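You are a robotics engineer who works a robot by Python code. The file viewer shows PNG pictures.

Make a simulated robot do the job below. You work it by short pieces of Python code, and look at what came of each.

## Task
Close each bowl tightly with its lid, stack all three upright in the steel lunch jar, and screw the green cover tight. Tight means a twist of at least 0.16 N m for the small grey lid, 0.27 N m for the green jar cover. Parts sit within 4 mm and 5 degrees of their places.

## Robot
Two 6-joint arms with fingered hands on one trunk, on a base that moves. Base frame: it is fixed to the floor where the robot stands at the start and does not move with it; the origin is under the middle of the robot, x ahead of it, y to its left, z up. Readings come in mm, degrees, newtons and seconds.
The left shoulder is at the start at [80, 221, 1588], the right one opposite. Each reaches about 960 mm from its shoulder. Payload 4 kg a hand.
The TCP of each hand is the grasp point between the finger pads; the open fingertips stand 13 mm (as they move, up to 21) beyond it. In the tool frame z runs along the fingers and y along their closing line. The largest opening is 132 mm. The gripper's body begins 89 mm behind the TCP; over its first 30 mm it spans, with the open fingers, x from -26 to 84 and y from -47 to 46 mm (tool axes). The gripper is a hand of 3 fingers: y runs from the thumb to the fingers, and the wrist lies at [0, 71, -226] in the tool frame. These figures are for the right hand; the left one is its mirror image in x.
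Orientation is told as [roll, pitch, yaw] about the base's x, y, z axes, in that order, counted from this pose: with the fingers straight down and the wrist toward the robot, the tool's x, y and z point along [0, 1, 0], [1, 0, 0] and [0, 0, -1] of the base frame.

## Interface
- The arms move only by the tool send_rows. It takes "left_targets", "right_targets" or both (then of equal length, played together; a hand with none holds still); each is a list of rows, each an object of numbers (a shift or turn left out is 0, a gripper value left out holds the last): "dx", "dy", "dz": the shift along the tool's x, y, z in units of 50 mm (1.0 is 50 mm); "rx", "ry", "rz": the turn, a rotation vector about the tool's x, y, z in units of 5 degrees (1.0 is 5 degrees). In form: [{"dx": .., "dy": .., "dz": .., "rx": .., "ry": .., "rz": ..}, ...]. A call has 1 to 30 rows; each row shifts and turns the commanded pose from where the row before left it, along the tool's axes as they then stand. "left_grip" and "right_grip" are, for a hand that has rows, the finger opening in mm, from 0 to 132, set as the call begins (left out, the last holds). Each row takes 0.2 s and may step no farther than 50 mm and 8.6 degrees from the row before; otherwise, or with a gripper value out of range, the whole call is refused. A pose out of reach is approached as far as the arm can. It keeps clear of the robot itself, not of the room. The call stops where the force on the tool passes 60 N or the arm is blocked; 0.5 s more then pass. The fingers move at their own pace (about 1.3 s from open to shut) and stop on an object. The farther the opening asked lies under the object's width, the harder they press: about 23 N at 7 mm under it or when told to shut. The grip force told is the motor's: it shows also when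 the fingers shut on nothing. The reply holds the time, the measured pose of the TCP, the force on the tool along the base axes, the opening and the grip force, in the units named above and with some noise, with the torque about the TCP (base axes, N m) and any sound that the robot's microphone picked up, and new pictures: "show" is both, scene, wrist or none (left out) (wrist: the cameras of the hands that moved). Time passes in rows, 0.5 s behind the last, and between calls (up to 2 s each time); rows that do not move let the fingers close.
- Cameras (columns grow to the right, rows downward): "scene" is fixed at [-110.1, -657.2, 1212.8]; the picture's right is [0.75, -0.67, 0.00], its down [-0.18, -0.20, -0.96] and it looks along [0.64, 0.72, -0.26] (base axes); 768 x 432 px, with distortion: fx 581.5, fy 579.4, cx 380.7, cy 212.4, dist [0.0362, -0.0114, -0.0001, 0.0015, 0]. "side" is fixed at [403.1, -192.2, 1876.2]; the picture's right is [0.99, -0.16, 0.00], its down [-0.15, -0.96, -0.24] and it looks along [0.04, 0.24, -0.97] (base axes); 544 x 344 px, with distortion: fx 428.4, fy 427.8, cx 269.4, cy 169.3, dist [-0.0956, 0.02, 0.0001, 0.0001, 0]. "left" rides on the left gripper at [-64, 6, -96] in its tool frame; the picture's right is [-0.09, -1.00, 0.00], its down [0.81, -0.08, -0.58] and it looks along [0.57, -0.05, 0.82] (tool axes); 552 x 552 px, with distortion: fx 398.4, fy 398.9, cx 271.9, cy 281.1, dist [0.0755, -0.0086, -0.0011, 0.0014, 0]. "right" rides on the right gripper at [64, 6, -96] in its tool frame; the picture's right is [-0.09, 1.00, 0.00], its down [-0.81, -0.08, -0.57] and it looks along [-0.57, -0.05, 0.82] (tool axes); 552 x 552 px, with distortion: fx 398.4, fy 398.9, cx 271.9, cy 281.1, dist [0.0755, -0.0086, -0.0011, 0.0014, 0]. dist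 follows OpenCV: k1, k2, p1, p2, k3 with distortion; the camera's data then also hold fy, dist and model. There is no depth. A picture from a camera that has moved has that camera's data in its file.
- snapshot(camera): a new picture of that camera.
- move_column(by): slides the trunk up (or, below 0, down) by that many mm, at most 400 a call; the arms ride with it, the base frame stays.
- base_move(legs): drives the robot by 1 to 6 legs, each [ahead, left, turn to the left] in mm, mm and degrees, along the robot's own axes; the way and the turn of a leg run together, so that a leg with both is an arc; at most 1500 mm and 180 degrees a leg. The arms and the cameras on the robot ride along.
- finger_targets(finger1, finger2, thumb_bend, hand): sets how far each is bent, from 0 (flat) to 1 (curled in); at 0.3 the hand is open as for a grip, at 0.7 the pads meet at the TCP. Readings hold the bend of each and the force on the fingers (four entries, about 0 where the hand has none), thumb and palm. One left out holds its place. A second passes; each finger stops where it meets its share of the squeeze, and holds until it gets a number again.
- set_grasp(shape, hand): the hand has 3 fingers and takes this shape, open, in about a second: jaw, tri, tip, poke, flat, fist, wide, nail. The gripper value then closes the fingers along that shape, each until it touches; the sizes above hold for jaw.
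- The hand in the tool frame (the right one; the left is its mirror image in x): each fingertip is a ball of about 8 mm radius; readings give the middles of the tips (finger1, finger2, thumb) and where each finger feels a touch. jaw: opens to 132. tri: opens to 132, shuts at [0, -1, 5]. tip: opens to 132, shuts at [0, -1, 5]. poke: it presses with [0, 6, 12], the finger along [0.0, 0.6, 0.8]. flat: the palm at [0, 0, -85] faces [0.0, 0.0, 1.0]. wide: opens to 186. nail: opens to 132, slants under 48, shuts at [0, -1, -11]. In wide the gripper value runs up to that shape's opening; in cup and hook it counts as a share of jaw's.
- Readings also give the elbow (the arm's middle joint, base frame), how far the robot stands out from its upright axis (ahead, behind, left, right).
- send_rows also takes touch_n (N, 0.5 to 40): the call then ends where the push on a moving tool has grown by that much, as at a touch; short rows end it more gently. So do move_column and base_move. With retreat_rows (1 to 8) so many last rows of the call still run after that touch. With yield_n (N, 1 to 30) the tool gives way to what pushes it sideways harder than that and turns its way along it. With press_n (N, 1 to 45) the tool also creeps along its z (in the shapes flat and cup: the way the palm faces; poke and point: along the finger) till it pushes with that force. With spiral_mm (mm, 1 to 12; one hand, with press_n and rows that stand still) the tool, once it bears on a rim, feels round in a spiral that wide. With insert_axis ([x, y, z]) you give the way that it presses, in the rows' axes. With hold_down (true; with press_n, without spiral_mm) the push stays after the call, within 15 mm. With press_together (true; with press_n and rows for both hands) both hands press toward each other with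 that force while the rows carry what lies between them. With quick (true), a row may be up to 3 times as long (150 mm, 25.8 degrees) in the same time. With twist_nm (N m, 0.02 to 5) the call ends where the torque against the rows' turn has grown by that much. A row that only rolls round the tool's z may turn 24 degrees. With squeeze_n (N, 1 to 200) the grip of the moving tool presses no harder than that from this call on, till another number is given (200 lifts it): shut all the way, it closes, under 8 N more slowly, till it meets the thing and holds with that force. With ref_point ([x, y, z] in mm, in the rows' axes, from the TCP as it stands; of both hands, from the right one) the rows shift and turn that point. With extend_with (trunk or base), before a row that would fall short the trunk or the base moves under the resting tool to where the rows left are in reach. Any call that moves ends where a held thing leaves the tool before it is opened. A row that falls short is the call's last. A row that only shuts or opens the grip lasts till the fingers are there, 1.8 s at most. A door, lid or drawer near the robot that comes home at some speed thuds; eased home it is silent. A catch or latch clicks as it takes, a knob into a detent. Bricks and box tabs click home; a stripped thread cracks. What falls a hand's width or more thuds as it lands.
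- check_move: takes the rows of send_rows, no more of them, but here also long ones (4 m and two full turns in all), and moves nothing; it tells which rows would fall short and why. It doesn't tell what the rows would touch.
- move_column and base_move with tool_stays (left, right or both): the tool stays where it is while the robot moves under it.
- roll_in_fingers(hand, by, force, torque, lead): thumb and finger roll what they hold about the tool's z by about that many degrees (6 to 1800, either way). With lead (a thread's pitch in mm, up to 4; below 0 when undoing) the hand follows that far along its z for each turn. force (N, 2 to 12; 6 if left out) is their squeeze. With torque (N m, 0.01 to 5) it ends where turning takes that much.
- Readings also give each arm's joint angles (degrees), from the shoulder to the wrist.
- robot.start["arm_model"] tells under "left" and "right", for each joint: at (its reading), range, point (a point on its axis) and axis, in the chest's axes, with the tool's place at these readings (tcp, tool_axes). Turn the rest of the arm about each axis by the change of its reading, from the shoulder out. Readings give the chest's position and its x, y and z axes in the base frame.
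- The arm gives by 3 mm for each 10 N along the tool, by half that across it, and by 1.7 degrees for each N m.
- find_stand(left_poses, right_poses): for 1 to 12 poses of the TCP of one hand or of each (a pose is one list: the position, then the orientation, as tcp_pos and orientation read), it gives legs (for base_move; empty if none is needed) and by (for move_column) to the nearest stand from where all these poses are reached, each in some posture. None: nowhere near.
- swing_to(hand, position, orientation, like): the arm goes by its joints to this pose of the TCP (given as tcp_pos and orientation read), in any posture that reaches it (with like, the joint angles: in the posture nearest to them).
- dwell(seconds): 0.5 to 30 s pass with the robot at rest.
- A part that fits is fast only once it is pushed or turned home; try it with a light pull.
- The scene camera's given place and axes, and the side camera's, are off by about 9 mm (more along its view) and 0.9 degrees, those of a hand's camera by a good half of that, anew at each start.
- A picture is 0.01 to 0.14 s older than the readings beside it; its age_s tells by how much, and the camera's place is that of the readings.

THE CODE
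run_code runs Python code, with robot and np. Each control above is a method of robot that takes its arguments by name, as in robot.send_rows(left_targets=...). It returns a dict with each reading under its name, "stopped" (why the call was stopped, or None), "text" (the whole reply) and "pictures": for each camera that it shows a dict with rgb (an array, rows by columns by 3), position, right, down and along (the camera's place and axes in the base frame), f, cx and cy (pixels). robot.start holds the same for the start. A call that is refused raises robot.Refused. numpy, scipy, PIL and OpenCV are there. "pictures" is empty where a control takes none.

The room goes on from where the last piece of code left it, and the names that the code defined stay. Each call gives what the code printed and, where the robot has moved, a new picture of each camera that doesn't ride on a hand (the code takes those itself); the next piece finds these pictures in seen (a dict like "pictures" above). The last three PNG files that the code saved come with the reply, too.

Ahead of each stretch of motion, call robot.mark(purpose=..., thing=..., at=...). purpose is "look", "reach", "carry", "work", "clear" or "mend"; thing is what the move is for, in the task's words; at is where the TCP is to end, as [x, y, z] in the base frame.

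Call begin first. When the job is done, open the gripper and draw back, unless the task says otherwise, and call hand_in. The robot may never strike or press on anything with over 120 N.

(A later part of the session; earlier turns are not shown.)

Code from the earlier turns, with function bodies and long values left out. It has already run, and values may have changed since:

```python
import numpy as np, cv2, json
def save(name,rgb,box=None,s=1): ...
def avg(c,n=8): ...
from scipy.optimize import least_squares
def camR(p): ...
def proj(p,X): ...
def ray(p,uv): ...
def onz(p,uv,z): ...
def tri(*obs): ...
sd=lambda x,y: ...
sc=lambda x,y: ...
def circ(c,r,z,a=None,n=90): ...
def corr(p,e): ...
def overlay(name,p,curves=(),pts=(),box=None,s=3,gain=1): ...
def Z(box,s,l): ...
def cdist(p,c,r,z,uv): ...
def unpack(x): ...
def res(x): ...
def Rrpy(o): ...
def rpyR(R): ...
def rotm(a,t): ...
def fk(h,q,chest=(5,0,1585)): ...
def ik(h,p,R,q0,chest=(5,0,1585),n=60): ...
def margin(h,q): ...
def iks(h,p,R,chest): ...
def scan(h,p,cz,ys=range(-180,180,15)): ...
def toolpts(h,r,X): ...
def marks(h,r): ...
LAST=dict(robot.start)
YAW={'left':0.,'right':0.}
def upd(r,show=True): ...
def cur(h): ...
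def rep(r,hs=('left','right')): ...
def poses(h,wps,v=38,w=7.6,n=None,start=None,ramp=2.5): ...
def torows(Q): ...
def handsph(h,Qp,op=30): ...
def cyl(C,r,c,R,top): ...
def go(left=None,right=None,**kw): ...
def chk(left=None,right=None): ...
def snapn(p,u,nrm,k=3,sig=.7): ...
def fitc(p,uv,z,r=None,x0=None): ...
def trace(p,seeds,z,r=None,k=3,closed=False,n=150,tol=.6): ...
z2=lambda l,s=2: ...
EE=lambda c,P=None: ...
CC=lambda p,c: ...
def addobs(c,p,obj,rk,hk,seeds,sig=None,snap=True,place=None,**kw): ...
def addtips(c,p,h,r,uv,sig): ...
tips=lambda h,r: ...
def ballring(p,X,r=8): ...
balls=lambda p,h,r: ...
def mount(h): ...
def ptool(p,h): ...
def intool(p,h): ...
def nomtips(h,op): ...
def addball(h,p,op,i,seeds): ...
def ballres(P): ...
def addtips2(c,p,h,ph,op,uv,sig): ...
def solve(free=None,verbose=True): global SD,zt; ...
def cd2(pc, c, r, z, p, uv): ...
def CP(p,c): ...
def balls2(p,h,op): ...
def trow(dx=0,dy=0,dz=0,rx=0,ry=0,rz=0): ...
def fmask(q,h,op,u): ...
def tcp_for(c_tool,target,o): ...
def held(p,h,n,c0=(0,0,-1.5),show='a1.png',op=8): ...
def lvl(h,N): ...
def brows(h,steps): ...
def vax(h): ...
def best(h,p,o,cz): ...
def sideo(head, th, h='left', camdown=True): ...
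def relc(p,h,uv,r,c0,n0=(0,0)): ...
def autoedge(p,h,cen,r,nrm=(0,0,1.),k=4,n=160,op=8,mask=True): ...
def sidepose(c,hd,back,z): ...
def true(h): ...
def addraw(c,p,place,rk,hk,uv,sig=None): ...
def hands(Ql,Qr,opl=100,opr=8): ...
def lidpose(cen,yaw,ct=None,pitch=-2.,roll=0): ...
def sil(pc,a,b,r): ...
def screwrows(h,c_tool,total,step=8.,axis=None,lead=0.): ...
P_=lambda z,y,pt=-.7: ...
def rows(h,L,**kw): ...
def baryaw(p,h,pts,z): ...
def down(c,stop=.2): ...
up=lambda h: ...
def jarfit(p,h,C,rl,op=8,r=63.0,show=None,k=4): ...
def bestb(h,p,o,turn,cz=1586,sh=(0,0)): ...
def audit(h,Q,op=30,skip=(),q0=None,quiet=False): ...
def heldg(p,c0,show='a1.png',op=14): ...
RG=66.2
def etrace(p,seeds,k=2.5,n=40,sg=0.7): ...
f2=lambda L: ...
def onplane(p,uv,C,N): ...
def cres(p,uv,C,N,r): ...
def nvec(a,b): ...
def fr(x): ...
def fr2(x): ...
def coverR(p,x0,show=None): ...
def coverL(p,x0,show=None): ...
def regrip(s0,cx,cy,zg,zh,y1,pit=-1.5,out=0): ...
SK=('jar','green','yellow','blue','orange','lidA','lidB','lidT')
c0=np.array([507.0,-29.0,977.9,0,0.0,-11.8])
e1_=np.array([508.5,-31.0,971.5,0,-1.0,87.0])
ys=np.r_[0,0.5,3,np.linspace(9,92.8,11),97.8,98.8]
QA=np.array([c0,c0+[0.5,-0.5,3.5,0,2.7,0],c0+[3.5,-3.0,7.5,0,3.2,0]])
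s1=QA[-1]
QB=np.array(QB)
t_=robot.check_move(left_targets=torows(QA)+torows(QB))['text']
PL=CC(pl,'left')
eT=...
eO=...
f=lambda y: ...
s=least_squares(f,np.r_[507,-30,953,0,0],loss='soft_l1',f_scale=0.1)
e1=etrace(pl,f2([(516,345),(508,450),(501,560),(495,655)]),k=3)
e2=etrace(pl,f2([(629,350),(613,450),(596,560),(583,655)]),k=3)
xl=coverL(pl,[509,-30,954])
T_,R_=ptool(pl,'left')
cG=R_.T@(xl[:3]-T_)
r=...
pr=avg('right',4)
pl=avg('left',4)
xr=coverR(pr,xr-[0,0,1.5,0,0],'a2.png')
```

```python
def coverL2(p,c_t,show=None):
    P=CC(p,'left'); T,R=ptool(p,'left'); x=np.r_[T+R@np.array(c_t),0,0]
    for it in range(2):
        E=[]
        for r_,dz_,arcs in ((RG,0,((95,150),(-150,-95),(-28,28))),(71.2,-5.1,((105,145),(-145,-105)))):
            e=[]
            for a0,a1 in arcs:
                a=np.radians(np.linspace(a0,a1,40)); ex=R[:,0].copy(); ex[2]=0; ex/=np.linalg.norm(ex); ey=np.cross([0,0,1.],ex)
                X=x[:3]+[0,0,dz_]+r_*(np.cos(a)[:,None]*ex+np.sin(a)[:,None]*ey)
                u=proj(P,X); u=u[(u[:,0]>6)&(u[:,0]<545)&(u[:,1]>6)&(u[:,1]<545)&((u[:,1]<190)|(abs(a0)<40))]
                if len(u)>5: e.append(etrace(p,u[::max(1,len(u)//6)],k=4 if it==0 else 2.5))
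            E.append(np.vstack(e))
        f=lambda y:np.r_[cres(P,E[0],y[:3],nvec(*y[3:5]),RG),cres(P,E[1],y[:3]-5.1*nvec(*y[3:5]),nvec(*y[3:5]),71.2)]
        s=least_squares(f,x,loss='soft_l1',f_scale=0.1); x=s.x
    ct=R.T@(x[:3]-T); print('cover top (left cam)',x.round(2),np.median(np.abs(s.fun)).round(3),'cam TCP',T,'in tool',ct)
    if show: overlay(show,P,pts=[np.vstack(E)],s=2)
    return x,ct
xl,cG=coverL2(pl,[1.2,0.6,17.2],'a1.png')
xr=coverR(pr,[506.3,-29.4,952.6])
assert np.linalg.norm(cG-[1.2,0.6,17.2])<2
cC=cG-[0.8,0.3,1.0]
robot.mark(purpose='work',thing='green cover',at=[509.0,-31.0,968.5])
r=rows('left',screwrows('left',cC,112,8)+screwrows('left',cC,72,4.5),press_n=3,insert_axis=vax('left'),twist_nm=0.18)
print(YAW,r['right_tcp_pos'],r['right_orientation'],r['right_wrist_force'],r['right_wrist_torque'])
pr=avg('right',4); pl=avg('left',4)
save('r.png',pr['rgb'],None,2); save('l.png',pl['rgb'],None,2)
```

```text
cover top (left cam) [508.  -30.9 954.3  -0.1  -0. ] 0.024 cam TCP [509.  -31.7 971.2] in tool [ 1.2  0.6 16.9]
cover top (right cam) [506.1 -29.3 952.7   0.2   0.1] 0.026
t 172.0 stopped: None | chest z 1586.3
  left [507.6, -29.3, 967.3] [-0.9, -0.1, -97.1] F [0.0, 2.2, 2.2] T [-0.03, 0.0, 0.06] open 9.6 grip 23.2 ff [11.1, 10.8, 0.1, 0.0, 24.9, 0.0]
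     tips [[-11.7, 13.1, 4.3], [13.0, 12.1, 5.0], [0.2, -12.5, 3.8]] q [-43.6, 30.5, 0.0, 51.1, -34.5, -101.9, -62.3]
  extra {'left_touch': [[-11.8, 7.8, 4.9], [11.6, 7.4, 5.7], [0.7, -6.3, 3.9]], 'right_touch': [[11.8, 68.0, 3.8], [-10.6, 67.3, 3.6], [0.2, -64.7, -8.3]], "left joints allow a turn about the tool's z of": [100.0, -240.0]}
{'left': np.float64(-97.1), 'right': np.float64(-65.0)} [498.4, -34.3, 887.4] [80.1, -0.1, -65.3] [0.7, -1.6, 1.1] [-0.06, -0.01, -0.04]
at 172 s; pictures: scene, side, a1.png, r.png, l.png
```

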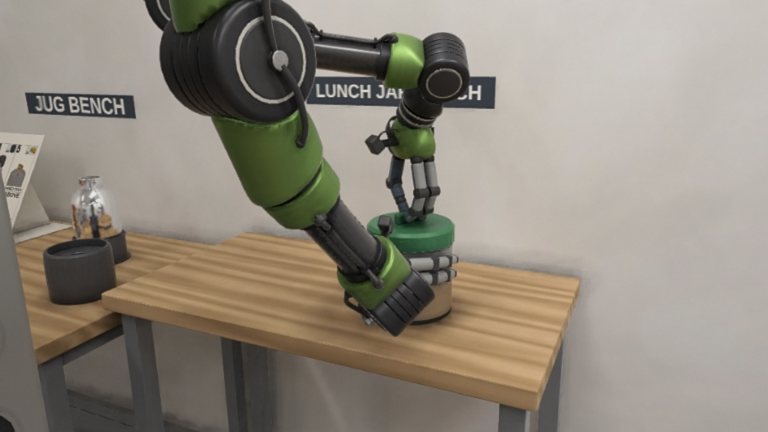

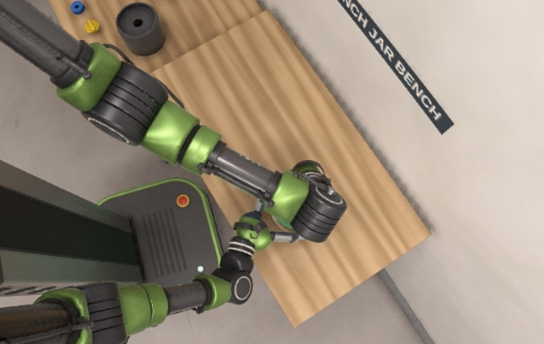

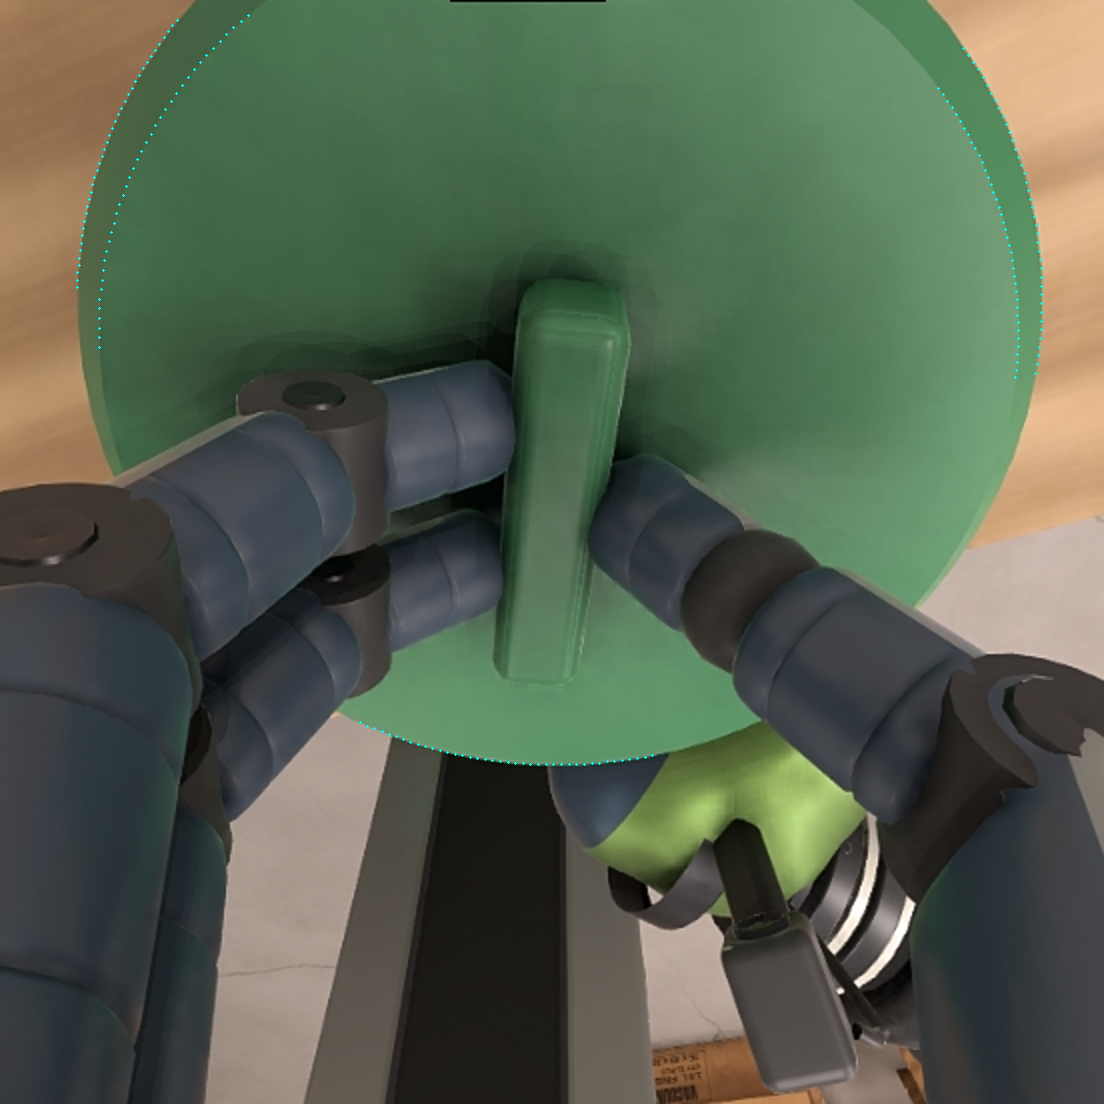

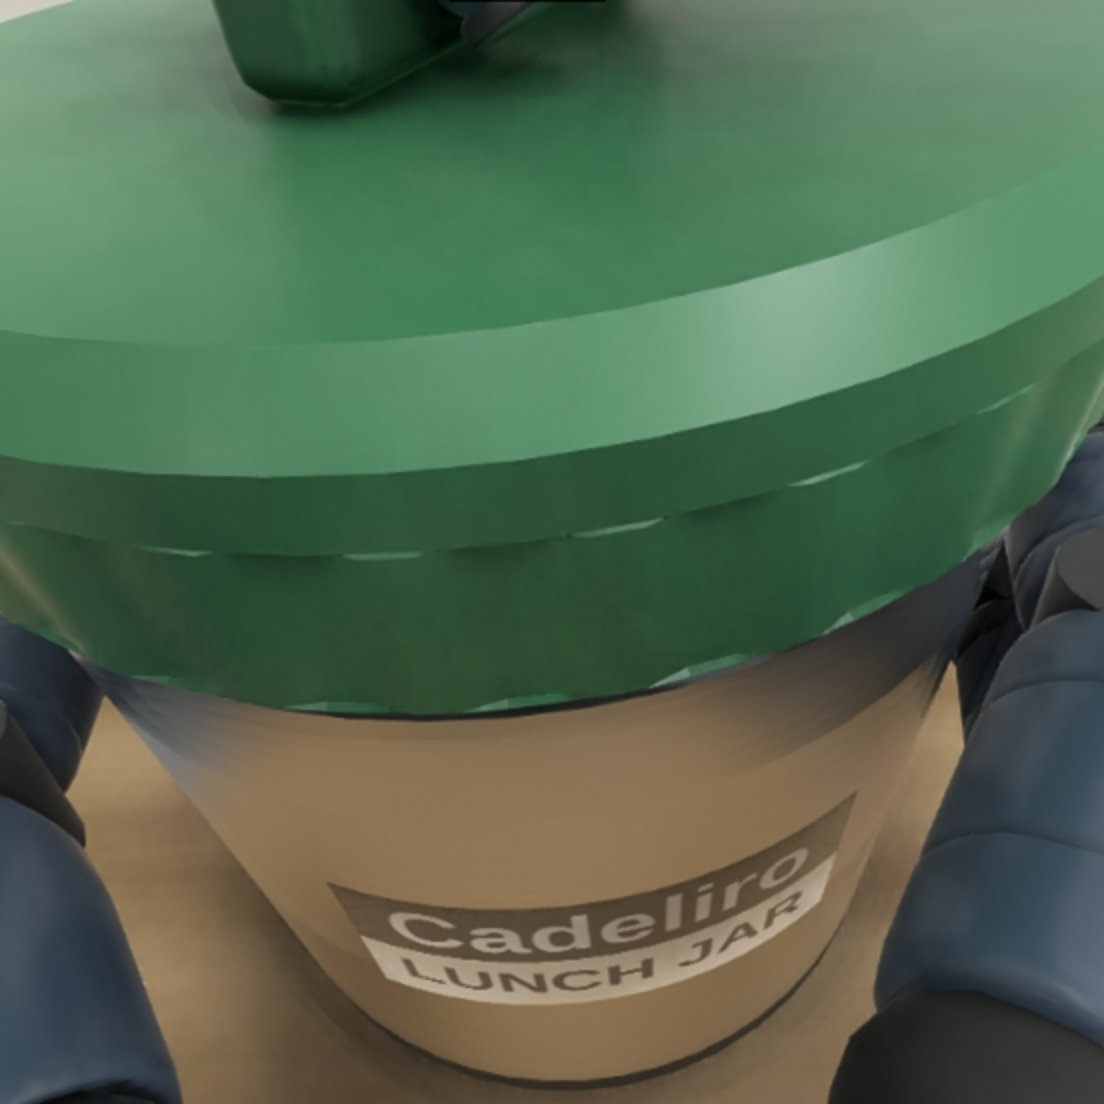

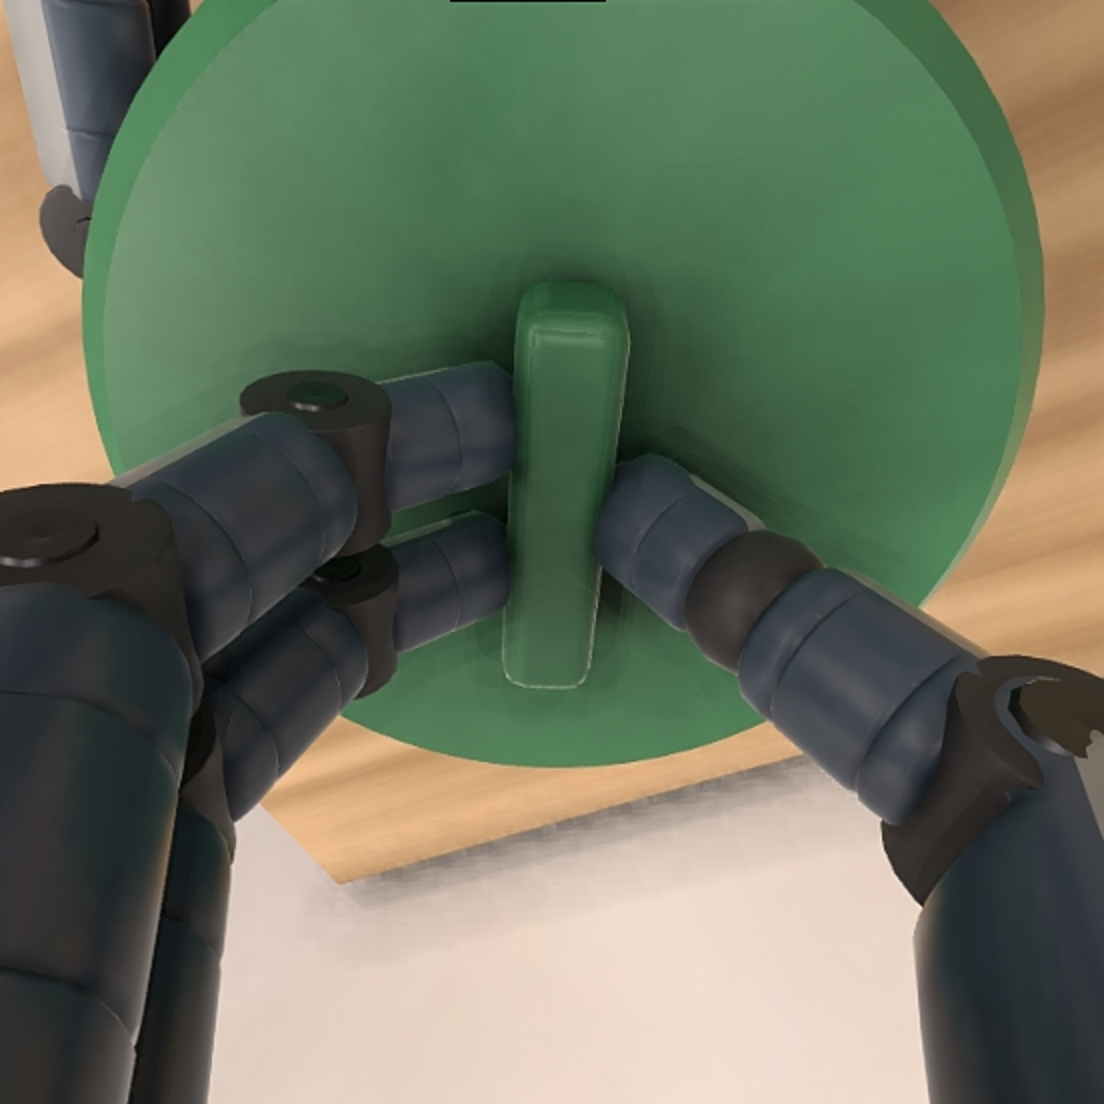

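```python
xr=coverR(pr,[506.3,-29.4,950.8]); print(CC(pr,'right')['position'])
xl,cG=coverL2(pl,cG)
cC=cG-[0.4,0.0,0.7]
robot.mark(purpose='work',thing='green cover',at=[508.0,-30.0,966.3])
r=rows('left',screwrows('left',cC,94.5,4.5),press_n=3,insert_axis=vax('left'),twist_nm=0.17)
print(YAW,r['right_tcp_pos'],r['right_orientation'],r['right_wrist_force'],r['right_wrist_torque'])
pr=avg('right',4); pl=avg('left',4)
xr=coverR(pr,xr-[0,0,0.6,0,0]); print(CC(pr,'right')['position'])
save('r.png',pr['rgb'],None,2); save('l.png',pl['rgb'],None,2)
```

```text
cover top (right cam) [506.3 -28.8 950.6   0.2   0.1] 0.022
[413.9 -80.9 972.1]
cover top (left cam) [510.5 -29.5 953.2  -0.    0. ] 0.025 cam TCP [509.3 -29.4 970. ] in tool [ 1.4 -0.1 16.8]
t 176.7 stopped: None | chest z 1585.4
  left [508.9, -29.2, 966.6] [-1.0, -0.1, 168.5] F [-1.4, 1.5, 3.8] T [0.0, 0.07, 0.08] open 9.7 grip 23.3 ff [12.6, 11.9, 0.0, 0.1, 23.9, 0.0]
     tips [[-11.7, 13.1, 4.3], [13.0, 12.1, 5.0], [0.2, -11.8, 3.1]] q [-40.0, 12.3, 0.0, 78.4, -17.5, -54.1, -153.6]
  extra {'left_touch': [[-11.5, 8.2, 5.2], [10.8, 7.3, 5.3], [0.0, -5.4, 3.4]], 'right_touch': [[11.9, 68.2, 3.6], [-11.0, 66.9, 3.9], [0.2, -65.1, -7.0]], "left joints allow a turn about the tool's z of": [10.0, -330.0]}
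{'left': np.float64(-191.5), 'right': np.float64(-65.0)} [498.0, -34.2, 887.5] [80.1, -0.1, -65.3] [0.9, -2.1, 0.4] [-0.04, -0.06, -0.05]
cover top (right cam) [505.9 -28.5 949.6   0.2   0.1] 0.023
[413.5 -80.7 972.2]
at 177 s; pictures: scene, side, r.png, l.png
```

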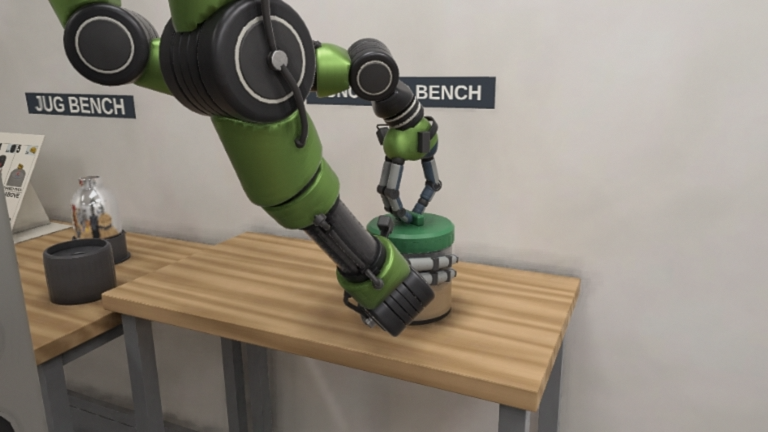

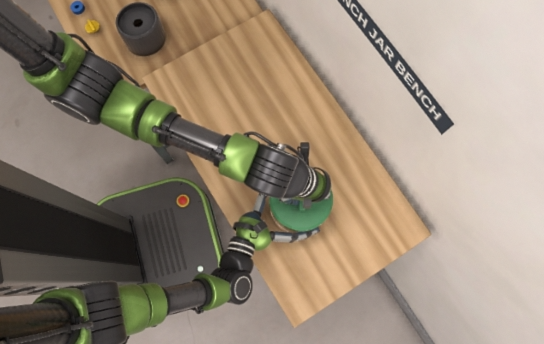

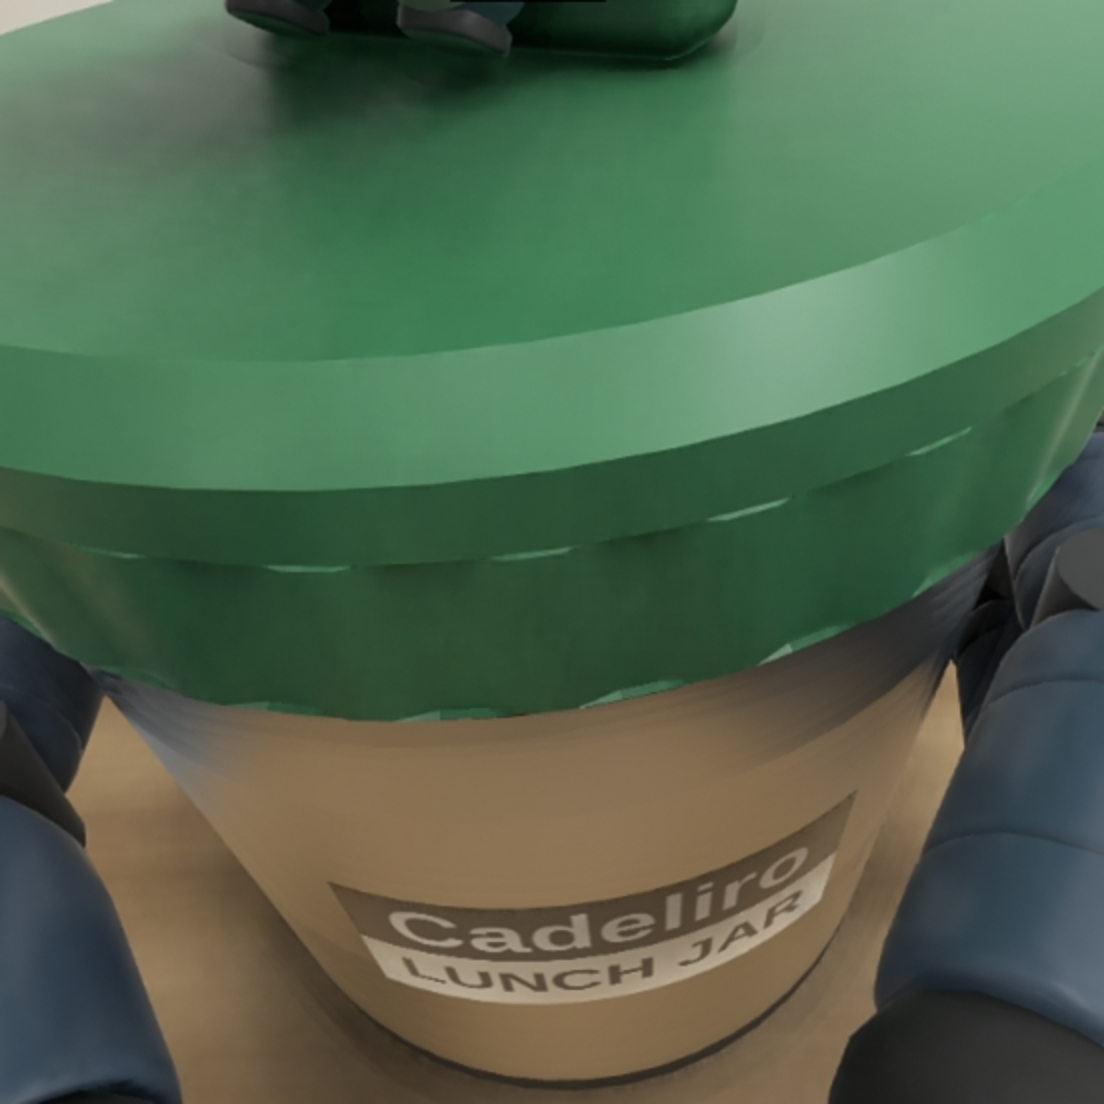

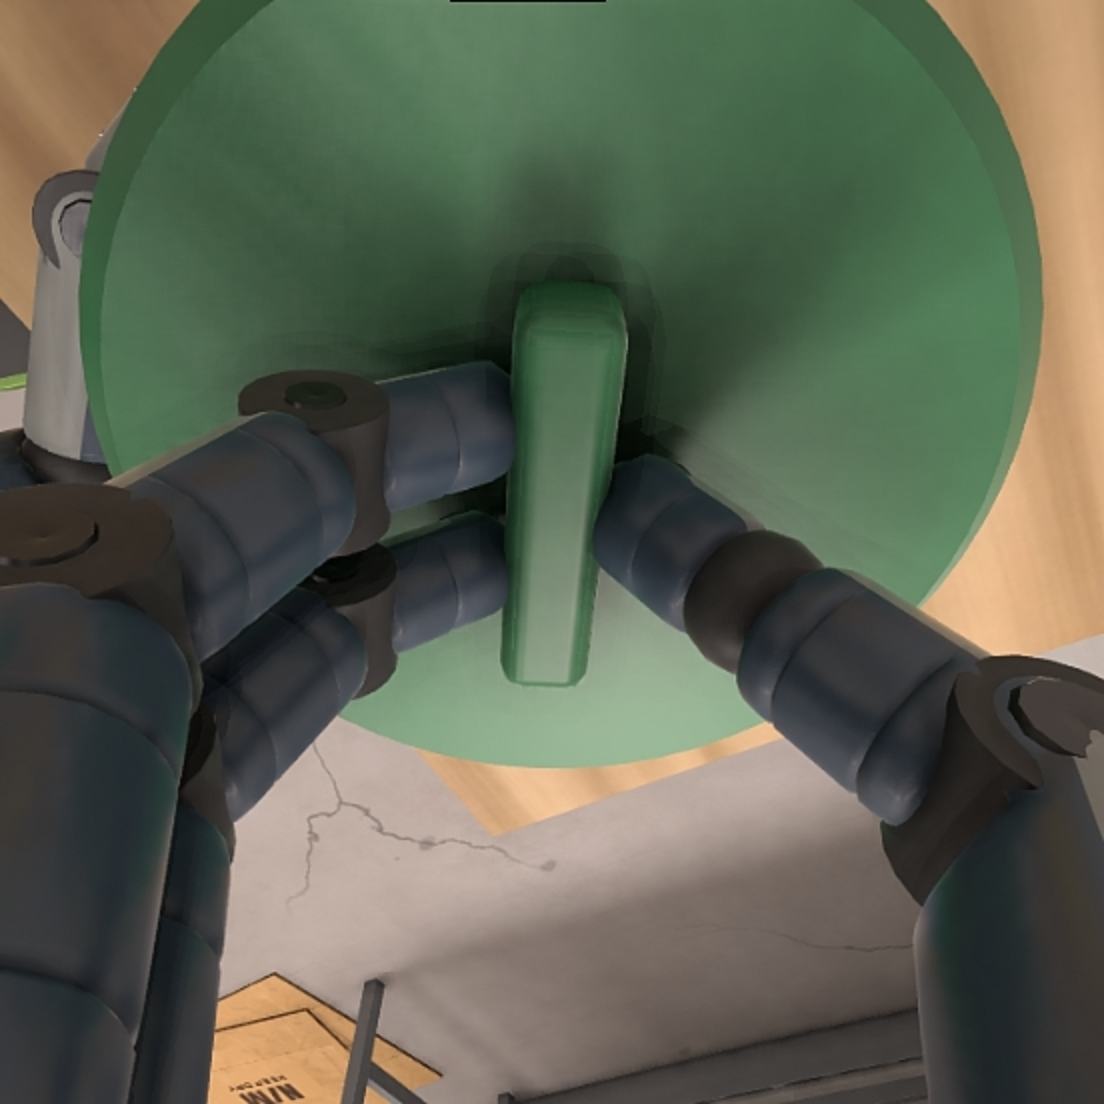

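```python
xl,cG=coverL2(pl,cG)
s0=cur('left'); print(s0)
rc=robot.check_move(left_targets=[trow(0,0,0,0,0,0)]); print(rc['text'])
T_,R_=ptool(pl,'left'); print(np.array(LAST['left_fingertips'])@R_.T+np.array(LAST['left_tcp_pos']))
PL=CC(pl,'left')
e1=etrace(pl,f2([(512,345),(509,400),(503,610),(501,660)]),k=3); e2=etrace(pl,f2([(625,350),(618,430),(593,600),(586,660)]),k=3)
for e in(e1,e2):
    e=e[(e[:,1]<205)|(e[:,1]>300)]
    X=onz(PL,e,xl[2]+16); d=np.linalg.svd(X[:,:2]-X[:,:2].mean(0))[2][0]; print((np.degrees(np.arctan2(d[1],d[0]))-90)%180-180,(R_.T@(X.mean(0)-T_)))
c0=s0+[0.3,-0.3,-1.0,0,0,0]
cen=np.array([508.8,-30.0]); y1=-10.0
ys=np.r_[0,0.5,4,np.linspace(11,y1-c0[5]-6,21),y1-c0[5]-1,y1-c0[5]]
QB=[c0]
for i,y in enumerate(ys):
    u=np.clip((i-1)/8,0,1)
    QB.append(np.r_[c0[:2]+(cen-c0[:2])*u,c0[2]+2.5*min(1,(i+1)/2)-0.8*np.clip((i-8)/10,0,1),c0[3]*(1-u),c0[4]+(-0.3-c0[4])*u,c0[5]+y])
QB=np.array(QB); print(len(QB),QB[-1])
audit('left',QB,78,skip=SK)
print([round(hands(q,[cur('right')],78,127)) for q in QB])
print(robot.check_move(left_targets=torows(QB))['text'])
```

```text
cover top (left cam) [509.8 -30.4 952.9   0.   -0. ] 0.026 cam TCP [510.1 -29.3 969.5] in tool [ 1.4  0.1 16.7]
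[ 508.9  -29.2  966.6   -1.    -0.1 -191.5]
every row is in reach
left fingertips at the last pose, as now bent (base frame): [[498.0, -14.0, 961.0], [494.0, -37.0, 961.0], [520.0, -30.0, 963.0]]
[[498.4 -15.1 962.5]
 [494.5 -39.5 961.4]
 [520.4 -31.7 963.5]]
-8.903677484663035 [-1.3  7.2  0.7]
-9.369606644853889 [-1.4 -6.4  0.7]
27 [508.8 -30.  967.3  -0.   -0.3 -10. ]
left 26 rows; margins [18, 18, 18, 23, 31, 41, 48, 43, 39, 34, 29, 25, 21, 17, 13, 10, 8, 6, 4, 3, 3, 2, 2, 2, 2, 3, 3] q end [ -35.   41.   33.   12. -112.   18.] max dq 9 min elbow 29
   clear {}
[32, 32, 32, 30, 26, 23, 22, 24, 24, 22, 24, 27, 32, 38, 45, 47, 46, 46, 47, 49, 52, 53, 55, 54, 46, 42, 41]
every row is in reach
left fingertips at the last pose, as now bent (base frame): [[519.0, -43.0, 963.0], [522.0, -19.0, 962.0], [496.0, -27.0, 964.0]]
at 177 s; pictures: scene, side
```

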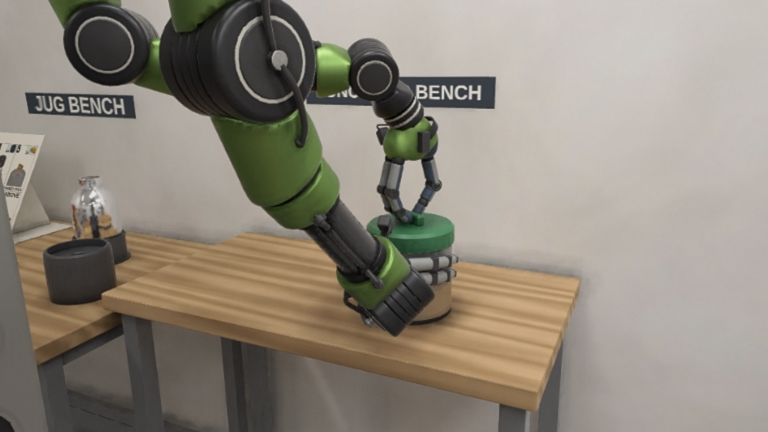

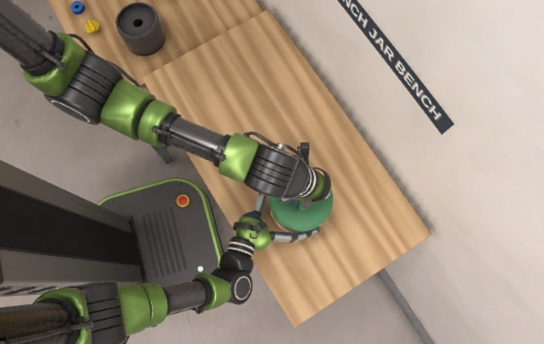

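```python
c0=np.r_[508.6,-28.2,965.7,s0[3:]]; cen=np.array([508.6,-30.0]); y1=-9.3
ys=np.r_[0,0.5,4,np.linspace(11,y1-c0[5]-6,21),y1-c0[5]-1,y1-c0[5]]
QB=[c0]
for i,y in enumerate(ys):
    u=np.clip((i-1)/6,0,1)
    QB.append(np.r_[c0[:2]+(cen-c0[:2])*u,c0[2]+2.5*min(1,(i+1)/2)-0.8*np.clip((i-8)/10,0,1),c0[3]*(1-u),c0[4]+(-0.3-c0[4])*u,c0[5]+y])
QB=np.array(QB)
assert 'every row is in reach' in robot.check_move(left_targets=torows(QB))['text']
robot.mark(purpose='reach',thing='green cover',at=list(map(float,QB[-1][:3])))
r=rows('left',torows(QB),left_grip=80)
print(YAW,r['right_tcp_pos'],r['right_orientation'],r['right_wrist_force'],r['right_wrist_torque'])
pr=avg('right',4); pl=avg('left',6)
xr=coverR(pr,xr); print(CC(pr,'right')['position'])
save('l.png',pl['rgb'],None,2)
xl,cG=coverL2(pl,[0,0,18],'a1.png')
```

```text
t 183.1 stopped: None | chest z 1586.6
  left [508.3, -30.3, 968.0] [-0.1, -0.3, -9.3] F [-0.6, -0.3, -0.3] T [0.0, 0.02, 0.0] open 79.7 grip 0.0 ff [0.0, 0.0, 0.0, 0.1, 0.0, 0.0]
     tips [[-11.0, 48.6, 5.3], [12.0, 47.5, 6.0], [0.0, -49.6, 4.2]] q [-34.7, 39.7, 0.0, 35.1, 12.3, -112.3, 18.7]
  extra {'right_touch': [[11.8, 68.0, 4.1], [-11.2, 68.2, 4.6], [-0.3, -65.1, -7.2]], "left joints allow a turn about the tool's z of": [190.0, -150.0]}
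{'left': np.float64(-9.300000000000011), 'right': np.float64(-65.0)} [498.0, -34.2, 887.5] [80.1, -0.2, -65.3] [-0.1, -0.6, -1.4] [-0.05, -0.02, -0.05]
cover top (right cam) [504.3 -28.1 950.5   0.2  -0. ] 0.026
[411.9 -80.3 973.1]
cover top (left cam) [509.4 -29.3 951.4   1.5   0.5] 0.106 cam TCP [508.8 -29.3 967.7] in tool [ 0.1  0.4 16.3]
at 183 s; pictures: scene, side, l.png, a1.png
```

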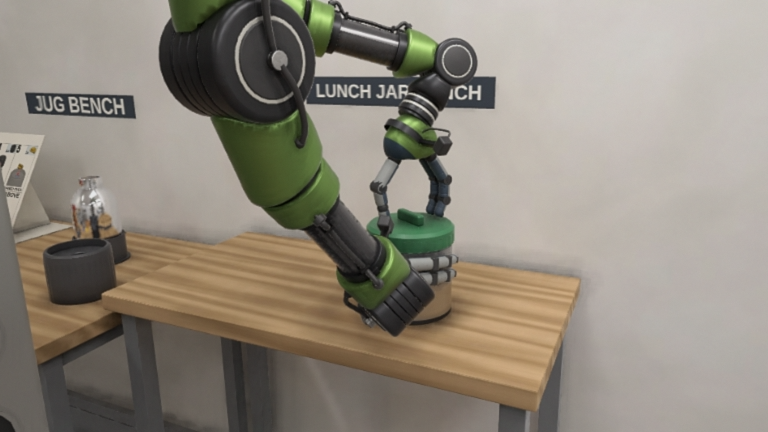

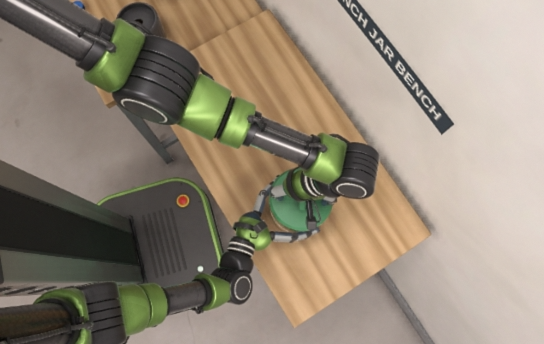

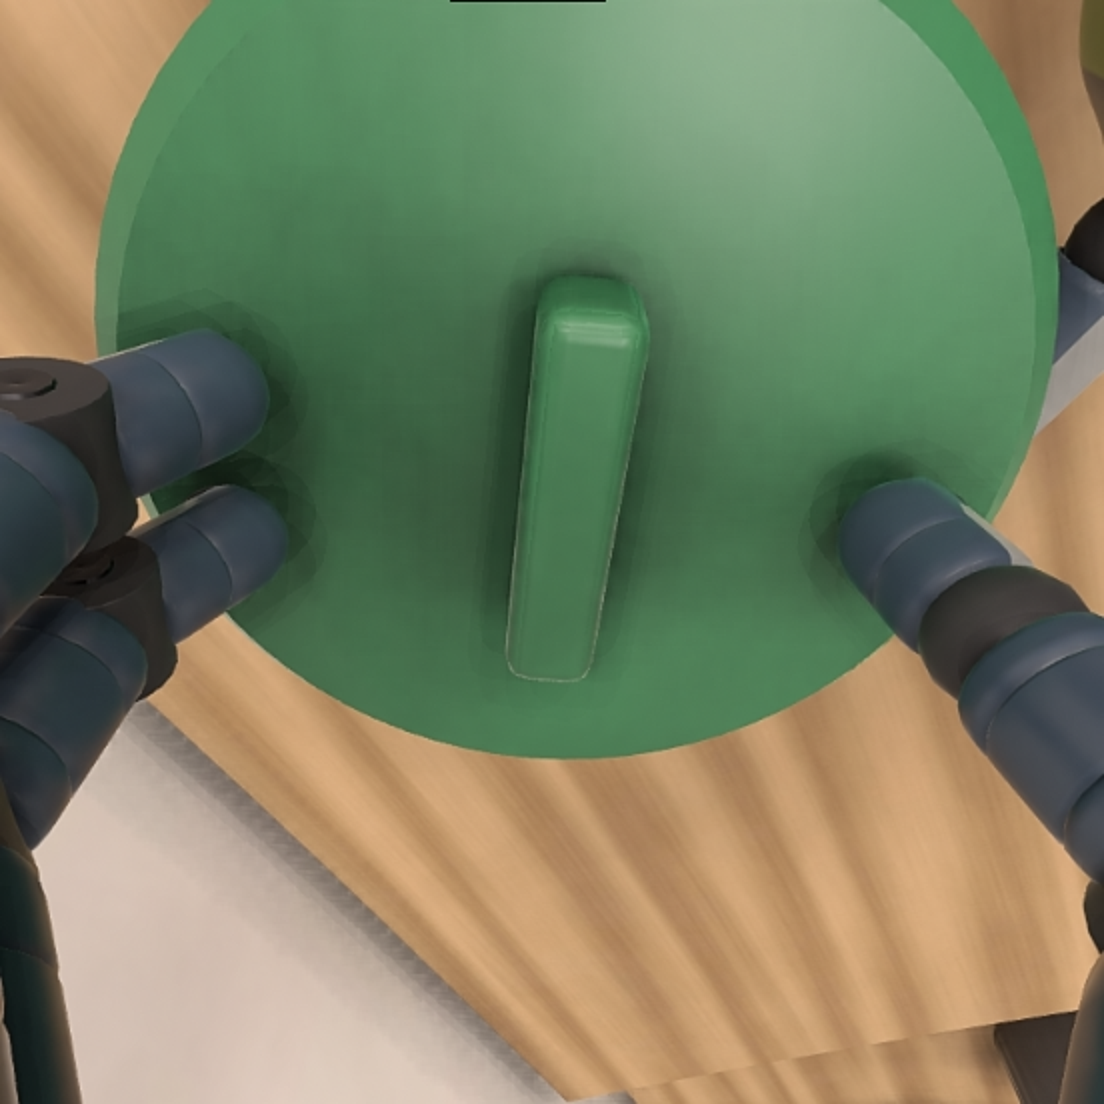

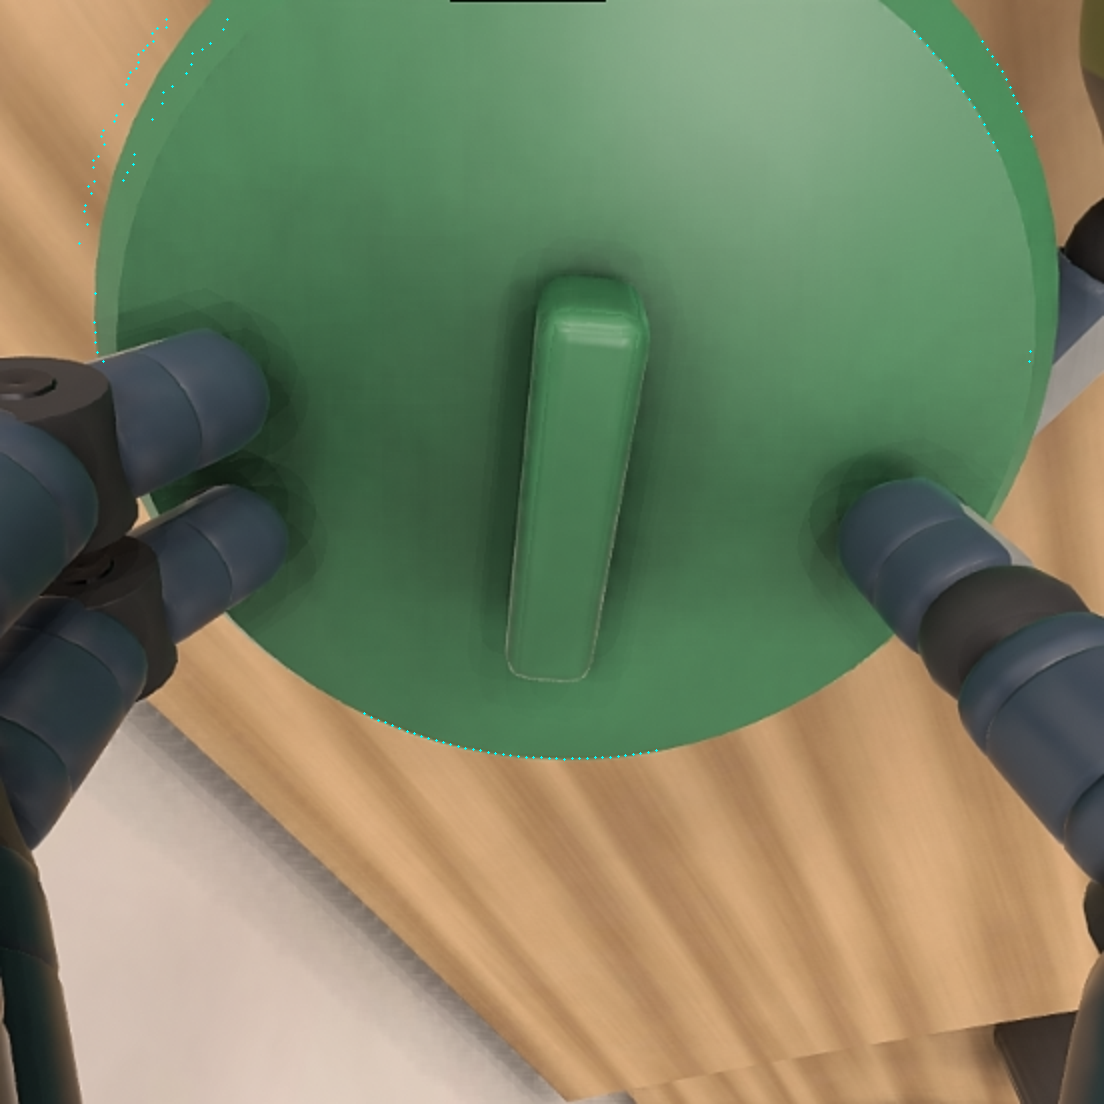

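```python
xl,cG=coverL2(pl,[0.9,-1.3,17.6])
assert abs(xl[3])<0.6 and abs(xl[4])<0.6
d=np.r_[cG[0]*0.7,cG[1]*0.9,max(0,cG[2]-15.5)]; print(d)
robot.mark(purpose='reach',thing='green cover',at=[507.3,-29.6,966.0])
r=rows('left',[trow(*(d*[0.5,0.5,0.3]),0,0,0),trow(*(d*[0.5,0.5,0.7]),0,0,0),trow(0,0,0,0,0,0),trow(0,0,0,0,0,0),trow(0,0,0,0,0,0)],left_grip=0)
pl=avg('left',4); xl,cG=coverL2(pl,cG-0.7*d)
if r['left_grasp_force']>15 and 6<r['left_opening']<16 and abs(xl[3])<0.6 and abs(xl[4])<0.6:
    robot.mark(purpose='work',thing='green cover',at=[507.5,-30.0,964.5])
    r=rows('left',screwrows('left',cG,135,4.5),press_n=3,insert_axis=vax('left'),twist_nm=0.2)
    print(YAW,r['right_tcp_pos'],r['right_orientation'],r['right_wrist_force'],r['right_wrist_torque'])
pr=avg('right',4); pl=avg('left',4)
xr=coverR(pr,xr-[0,0,0.6,0,0]); print(CC(pr,'right')['position'])
save('r.png',pr['rgb'],None,2); save('l.png',pl['rgb'],None,2)
```

```text
cover top (left cam) [507.5 -28.3 950.1  -0.    0.1] 0.027 cam TCP [508.8 -29.3 967.7] in tool [ 0.8 -1.6 17.6]
[ 0.5 -1.5  2.1]
t 187.0 stopped: None | chest z 1586.6
  left [508.5, -29.9, 965.3] [0.0, -0.4, -9.3] F [1.9, 3.1, 1.2] T [-0.01, -0.05, -0.02] open 10.3 grip 23.0 ff [11.4, 11.8, 0.0, 0.1, 22.2, 0.0]
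     tips [[-11.8, 12.7, 5.2], [11.6, 12.8, 5.8], [-0.2, -12.8, 3.3]] q [-34.7, 39.6, 0.0, 34.9, 12.2, -112.0, 18.7]
  extra {'left_mean force': [0.87, 1.36, 1.63], 'left_touch': [[-12.0, 6.4, 5.3], [11.5, 6.8, 4.8], [-0.1, -6.9, 3.4]], 'right_mean force': [-0.12, -0.84, 0.01], 'right_touch': [[12.1, 67.8, 4.0], [-10.9, 66.4, 4.3], [0.7, -64.9, -6.6]], "left joints allow a turn about the tool's z of": [190.0, -150.0]}
cover top (left cam) [508.2 -29.  951.   -0.   -0.1] 0.024 cam TCP [508.8 -29.4 966.8] in tool [ 0.3 -0.8 15.8]
t 190.6 stopped: stopped in row 14 (left hand): the torque grew by the amount asked; the commanded pose is now the measured one | chest z 1586.5
  left [507.7, -30.4, 964.9] [-0.1, -0.9, -67.7] F [1.2, 0.9, 0.9] T [-0.03, -0.02, 0.12] open 11.0 grip 23.0 ff [11.9, 11.5, 0.0, 0.0, 23.8, 0.0]
     tips [[-11.8, 12.8, 5.3], [12.3, 11.0, 4.3], [-0.2, -12.8, 3.3]] q [-41.2, 36.4, 0.0, 40.7, -22.0, -109.7, -35.4]
  extra {'left_touch': [[-11.3, 7.7, 5.2], [11.4, 6.2, 4.8], [0.5, -7.8, 3.9]], 'right_touch': [[12.0, 68.0, 3.7], [-11.0, 68.2, 5.3], [-0.2, -64.7, -7.3]], "left joints allow a turn about the tool's z of": [130.0, -210.0], 'stopped in row 14 (left hand)': 'the torque grew by the amount asked; the commanded pose is now the measured one'}
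{'left': np.float64(-67.70000000000002), 'right': np.float64(-65.0)} [497.0, -33.9, 886.8] [80.0, -0.2, -65.5] [-0.6, 0.7, 0.5] [-0.07, -0.06, -0.14]
cover top (right cam) [504.4 -28.4 949.6   0.4   0.1] 0.023
[411.6 -80.3 973.1]
at 191 s; pictures: scene, side, r.png, l.png
```

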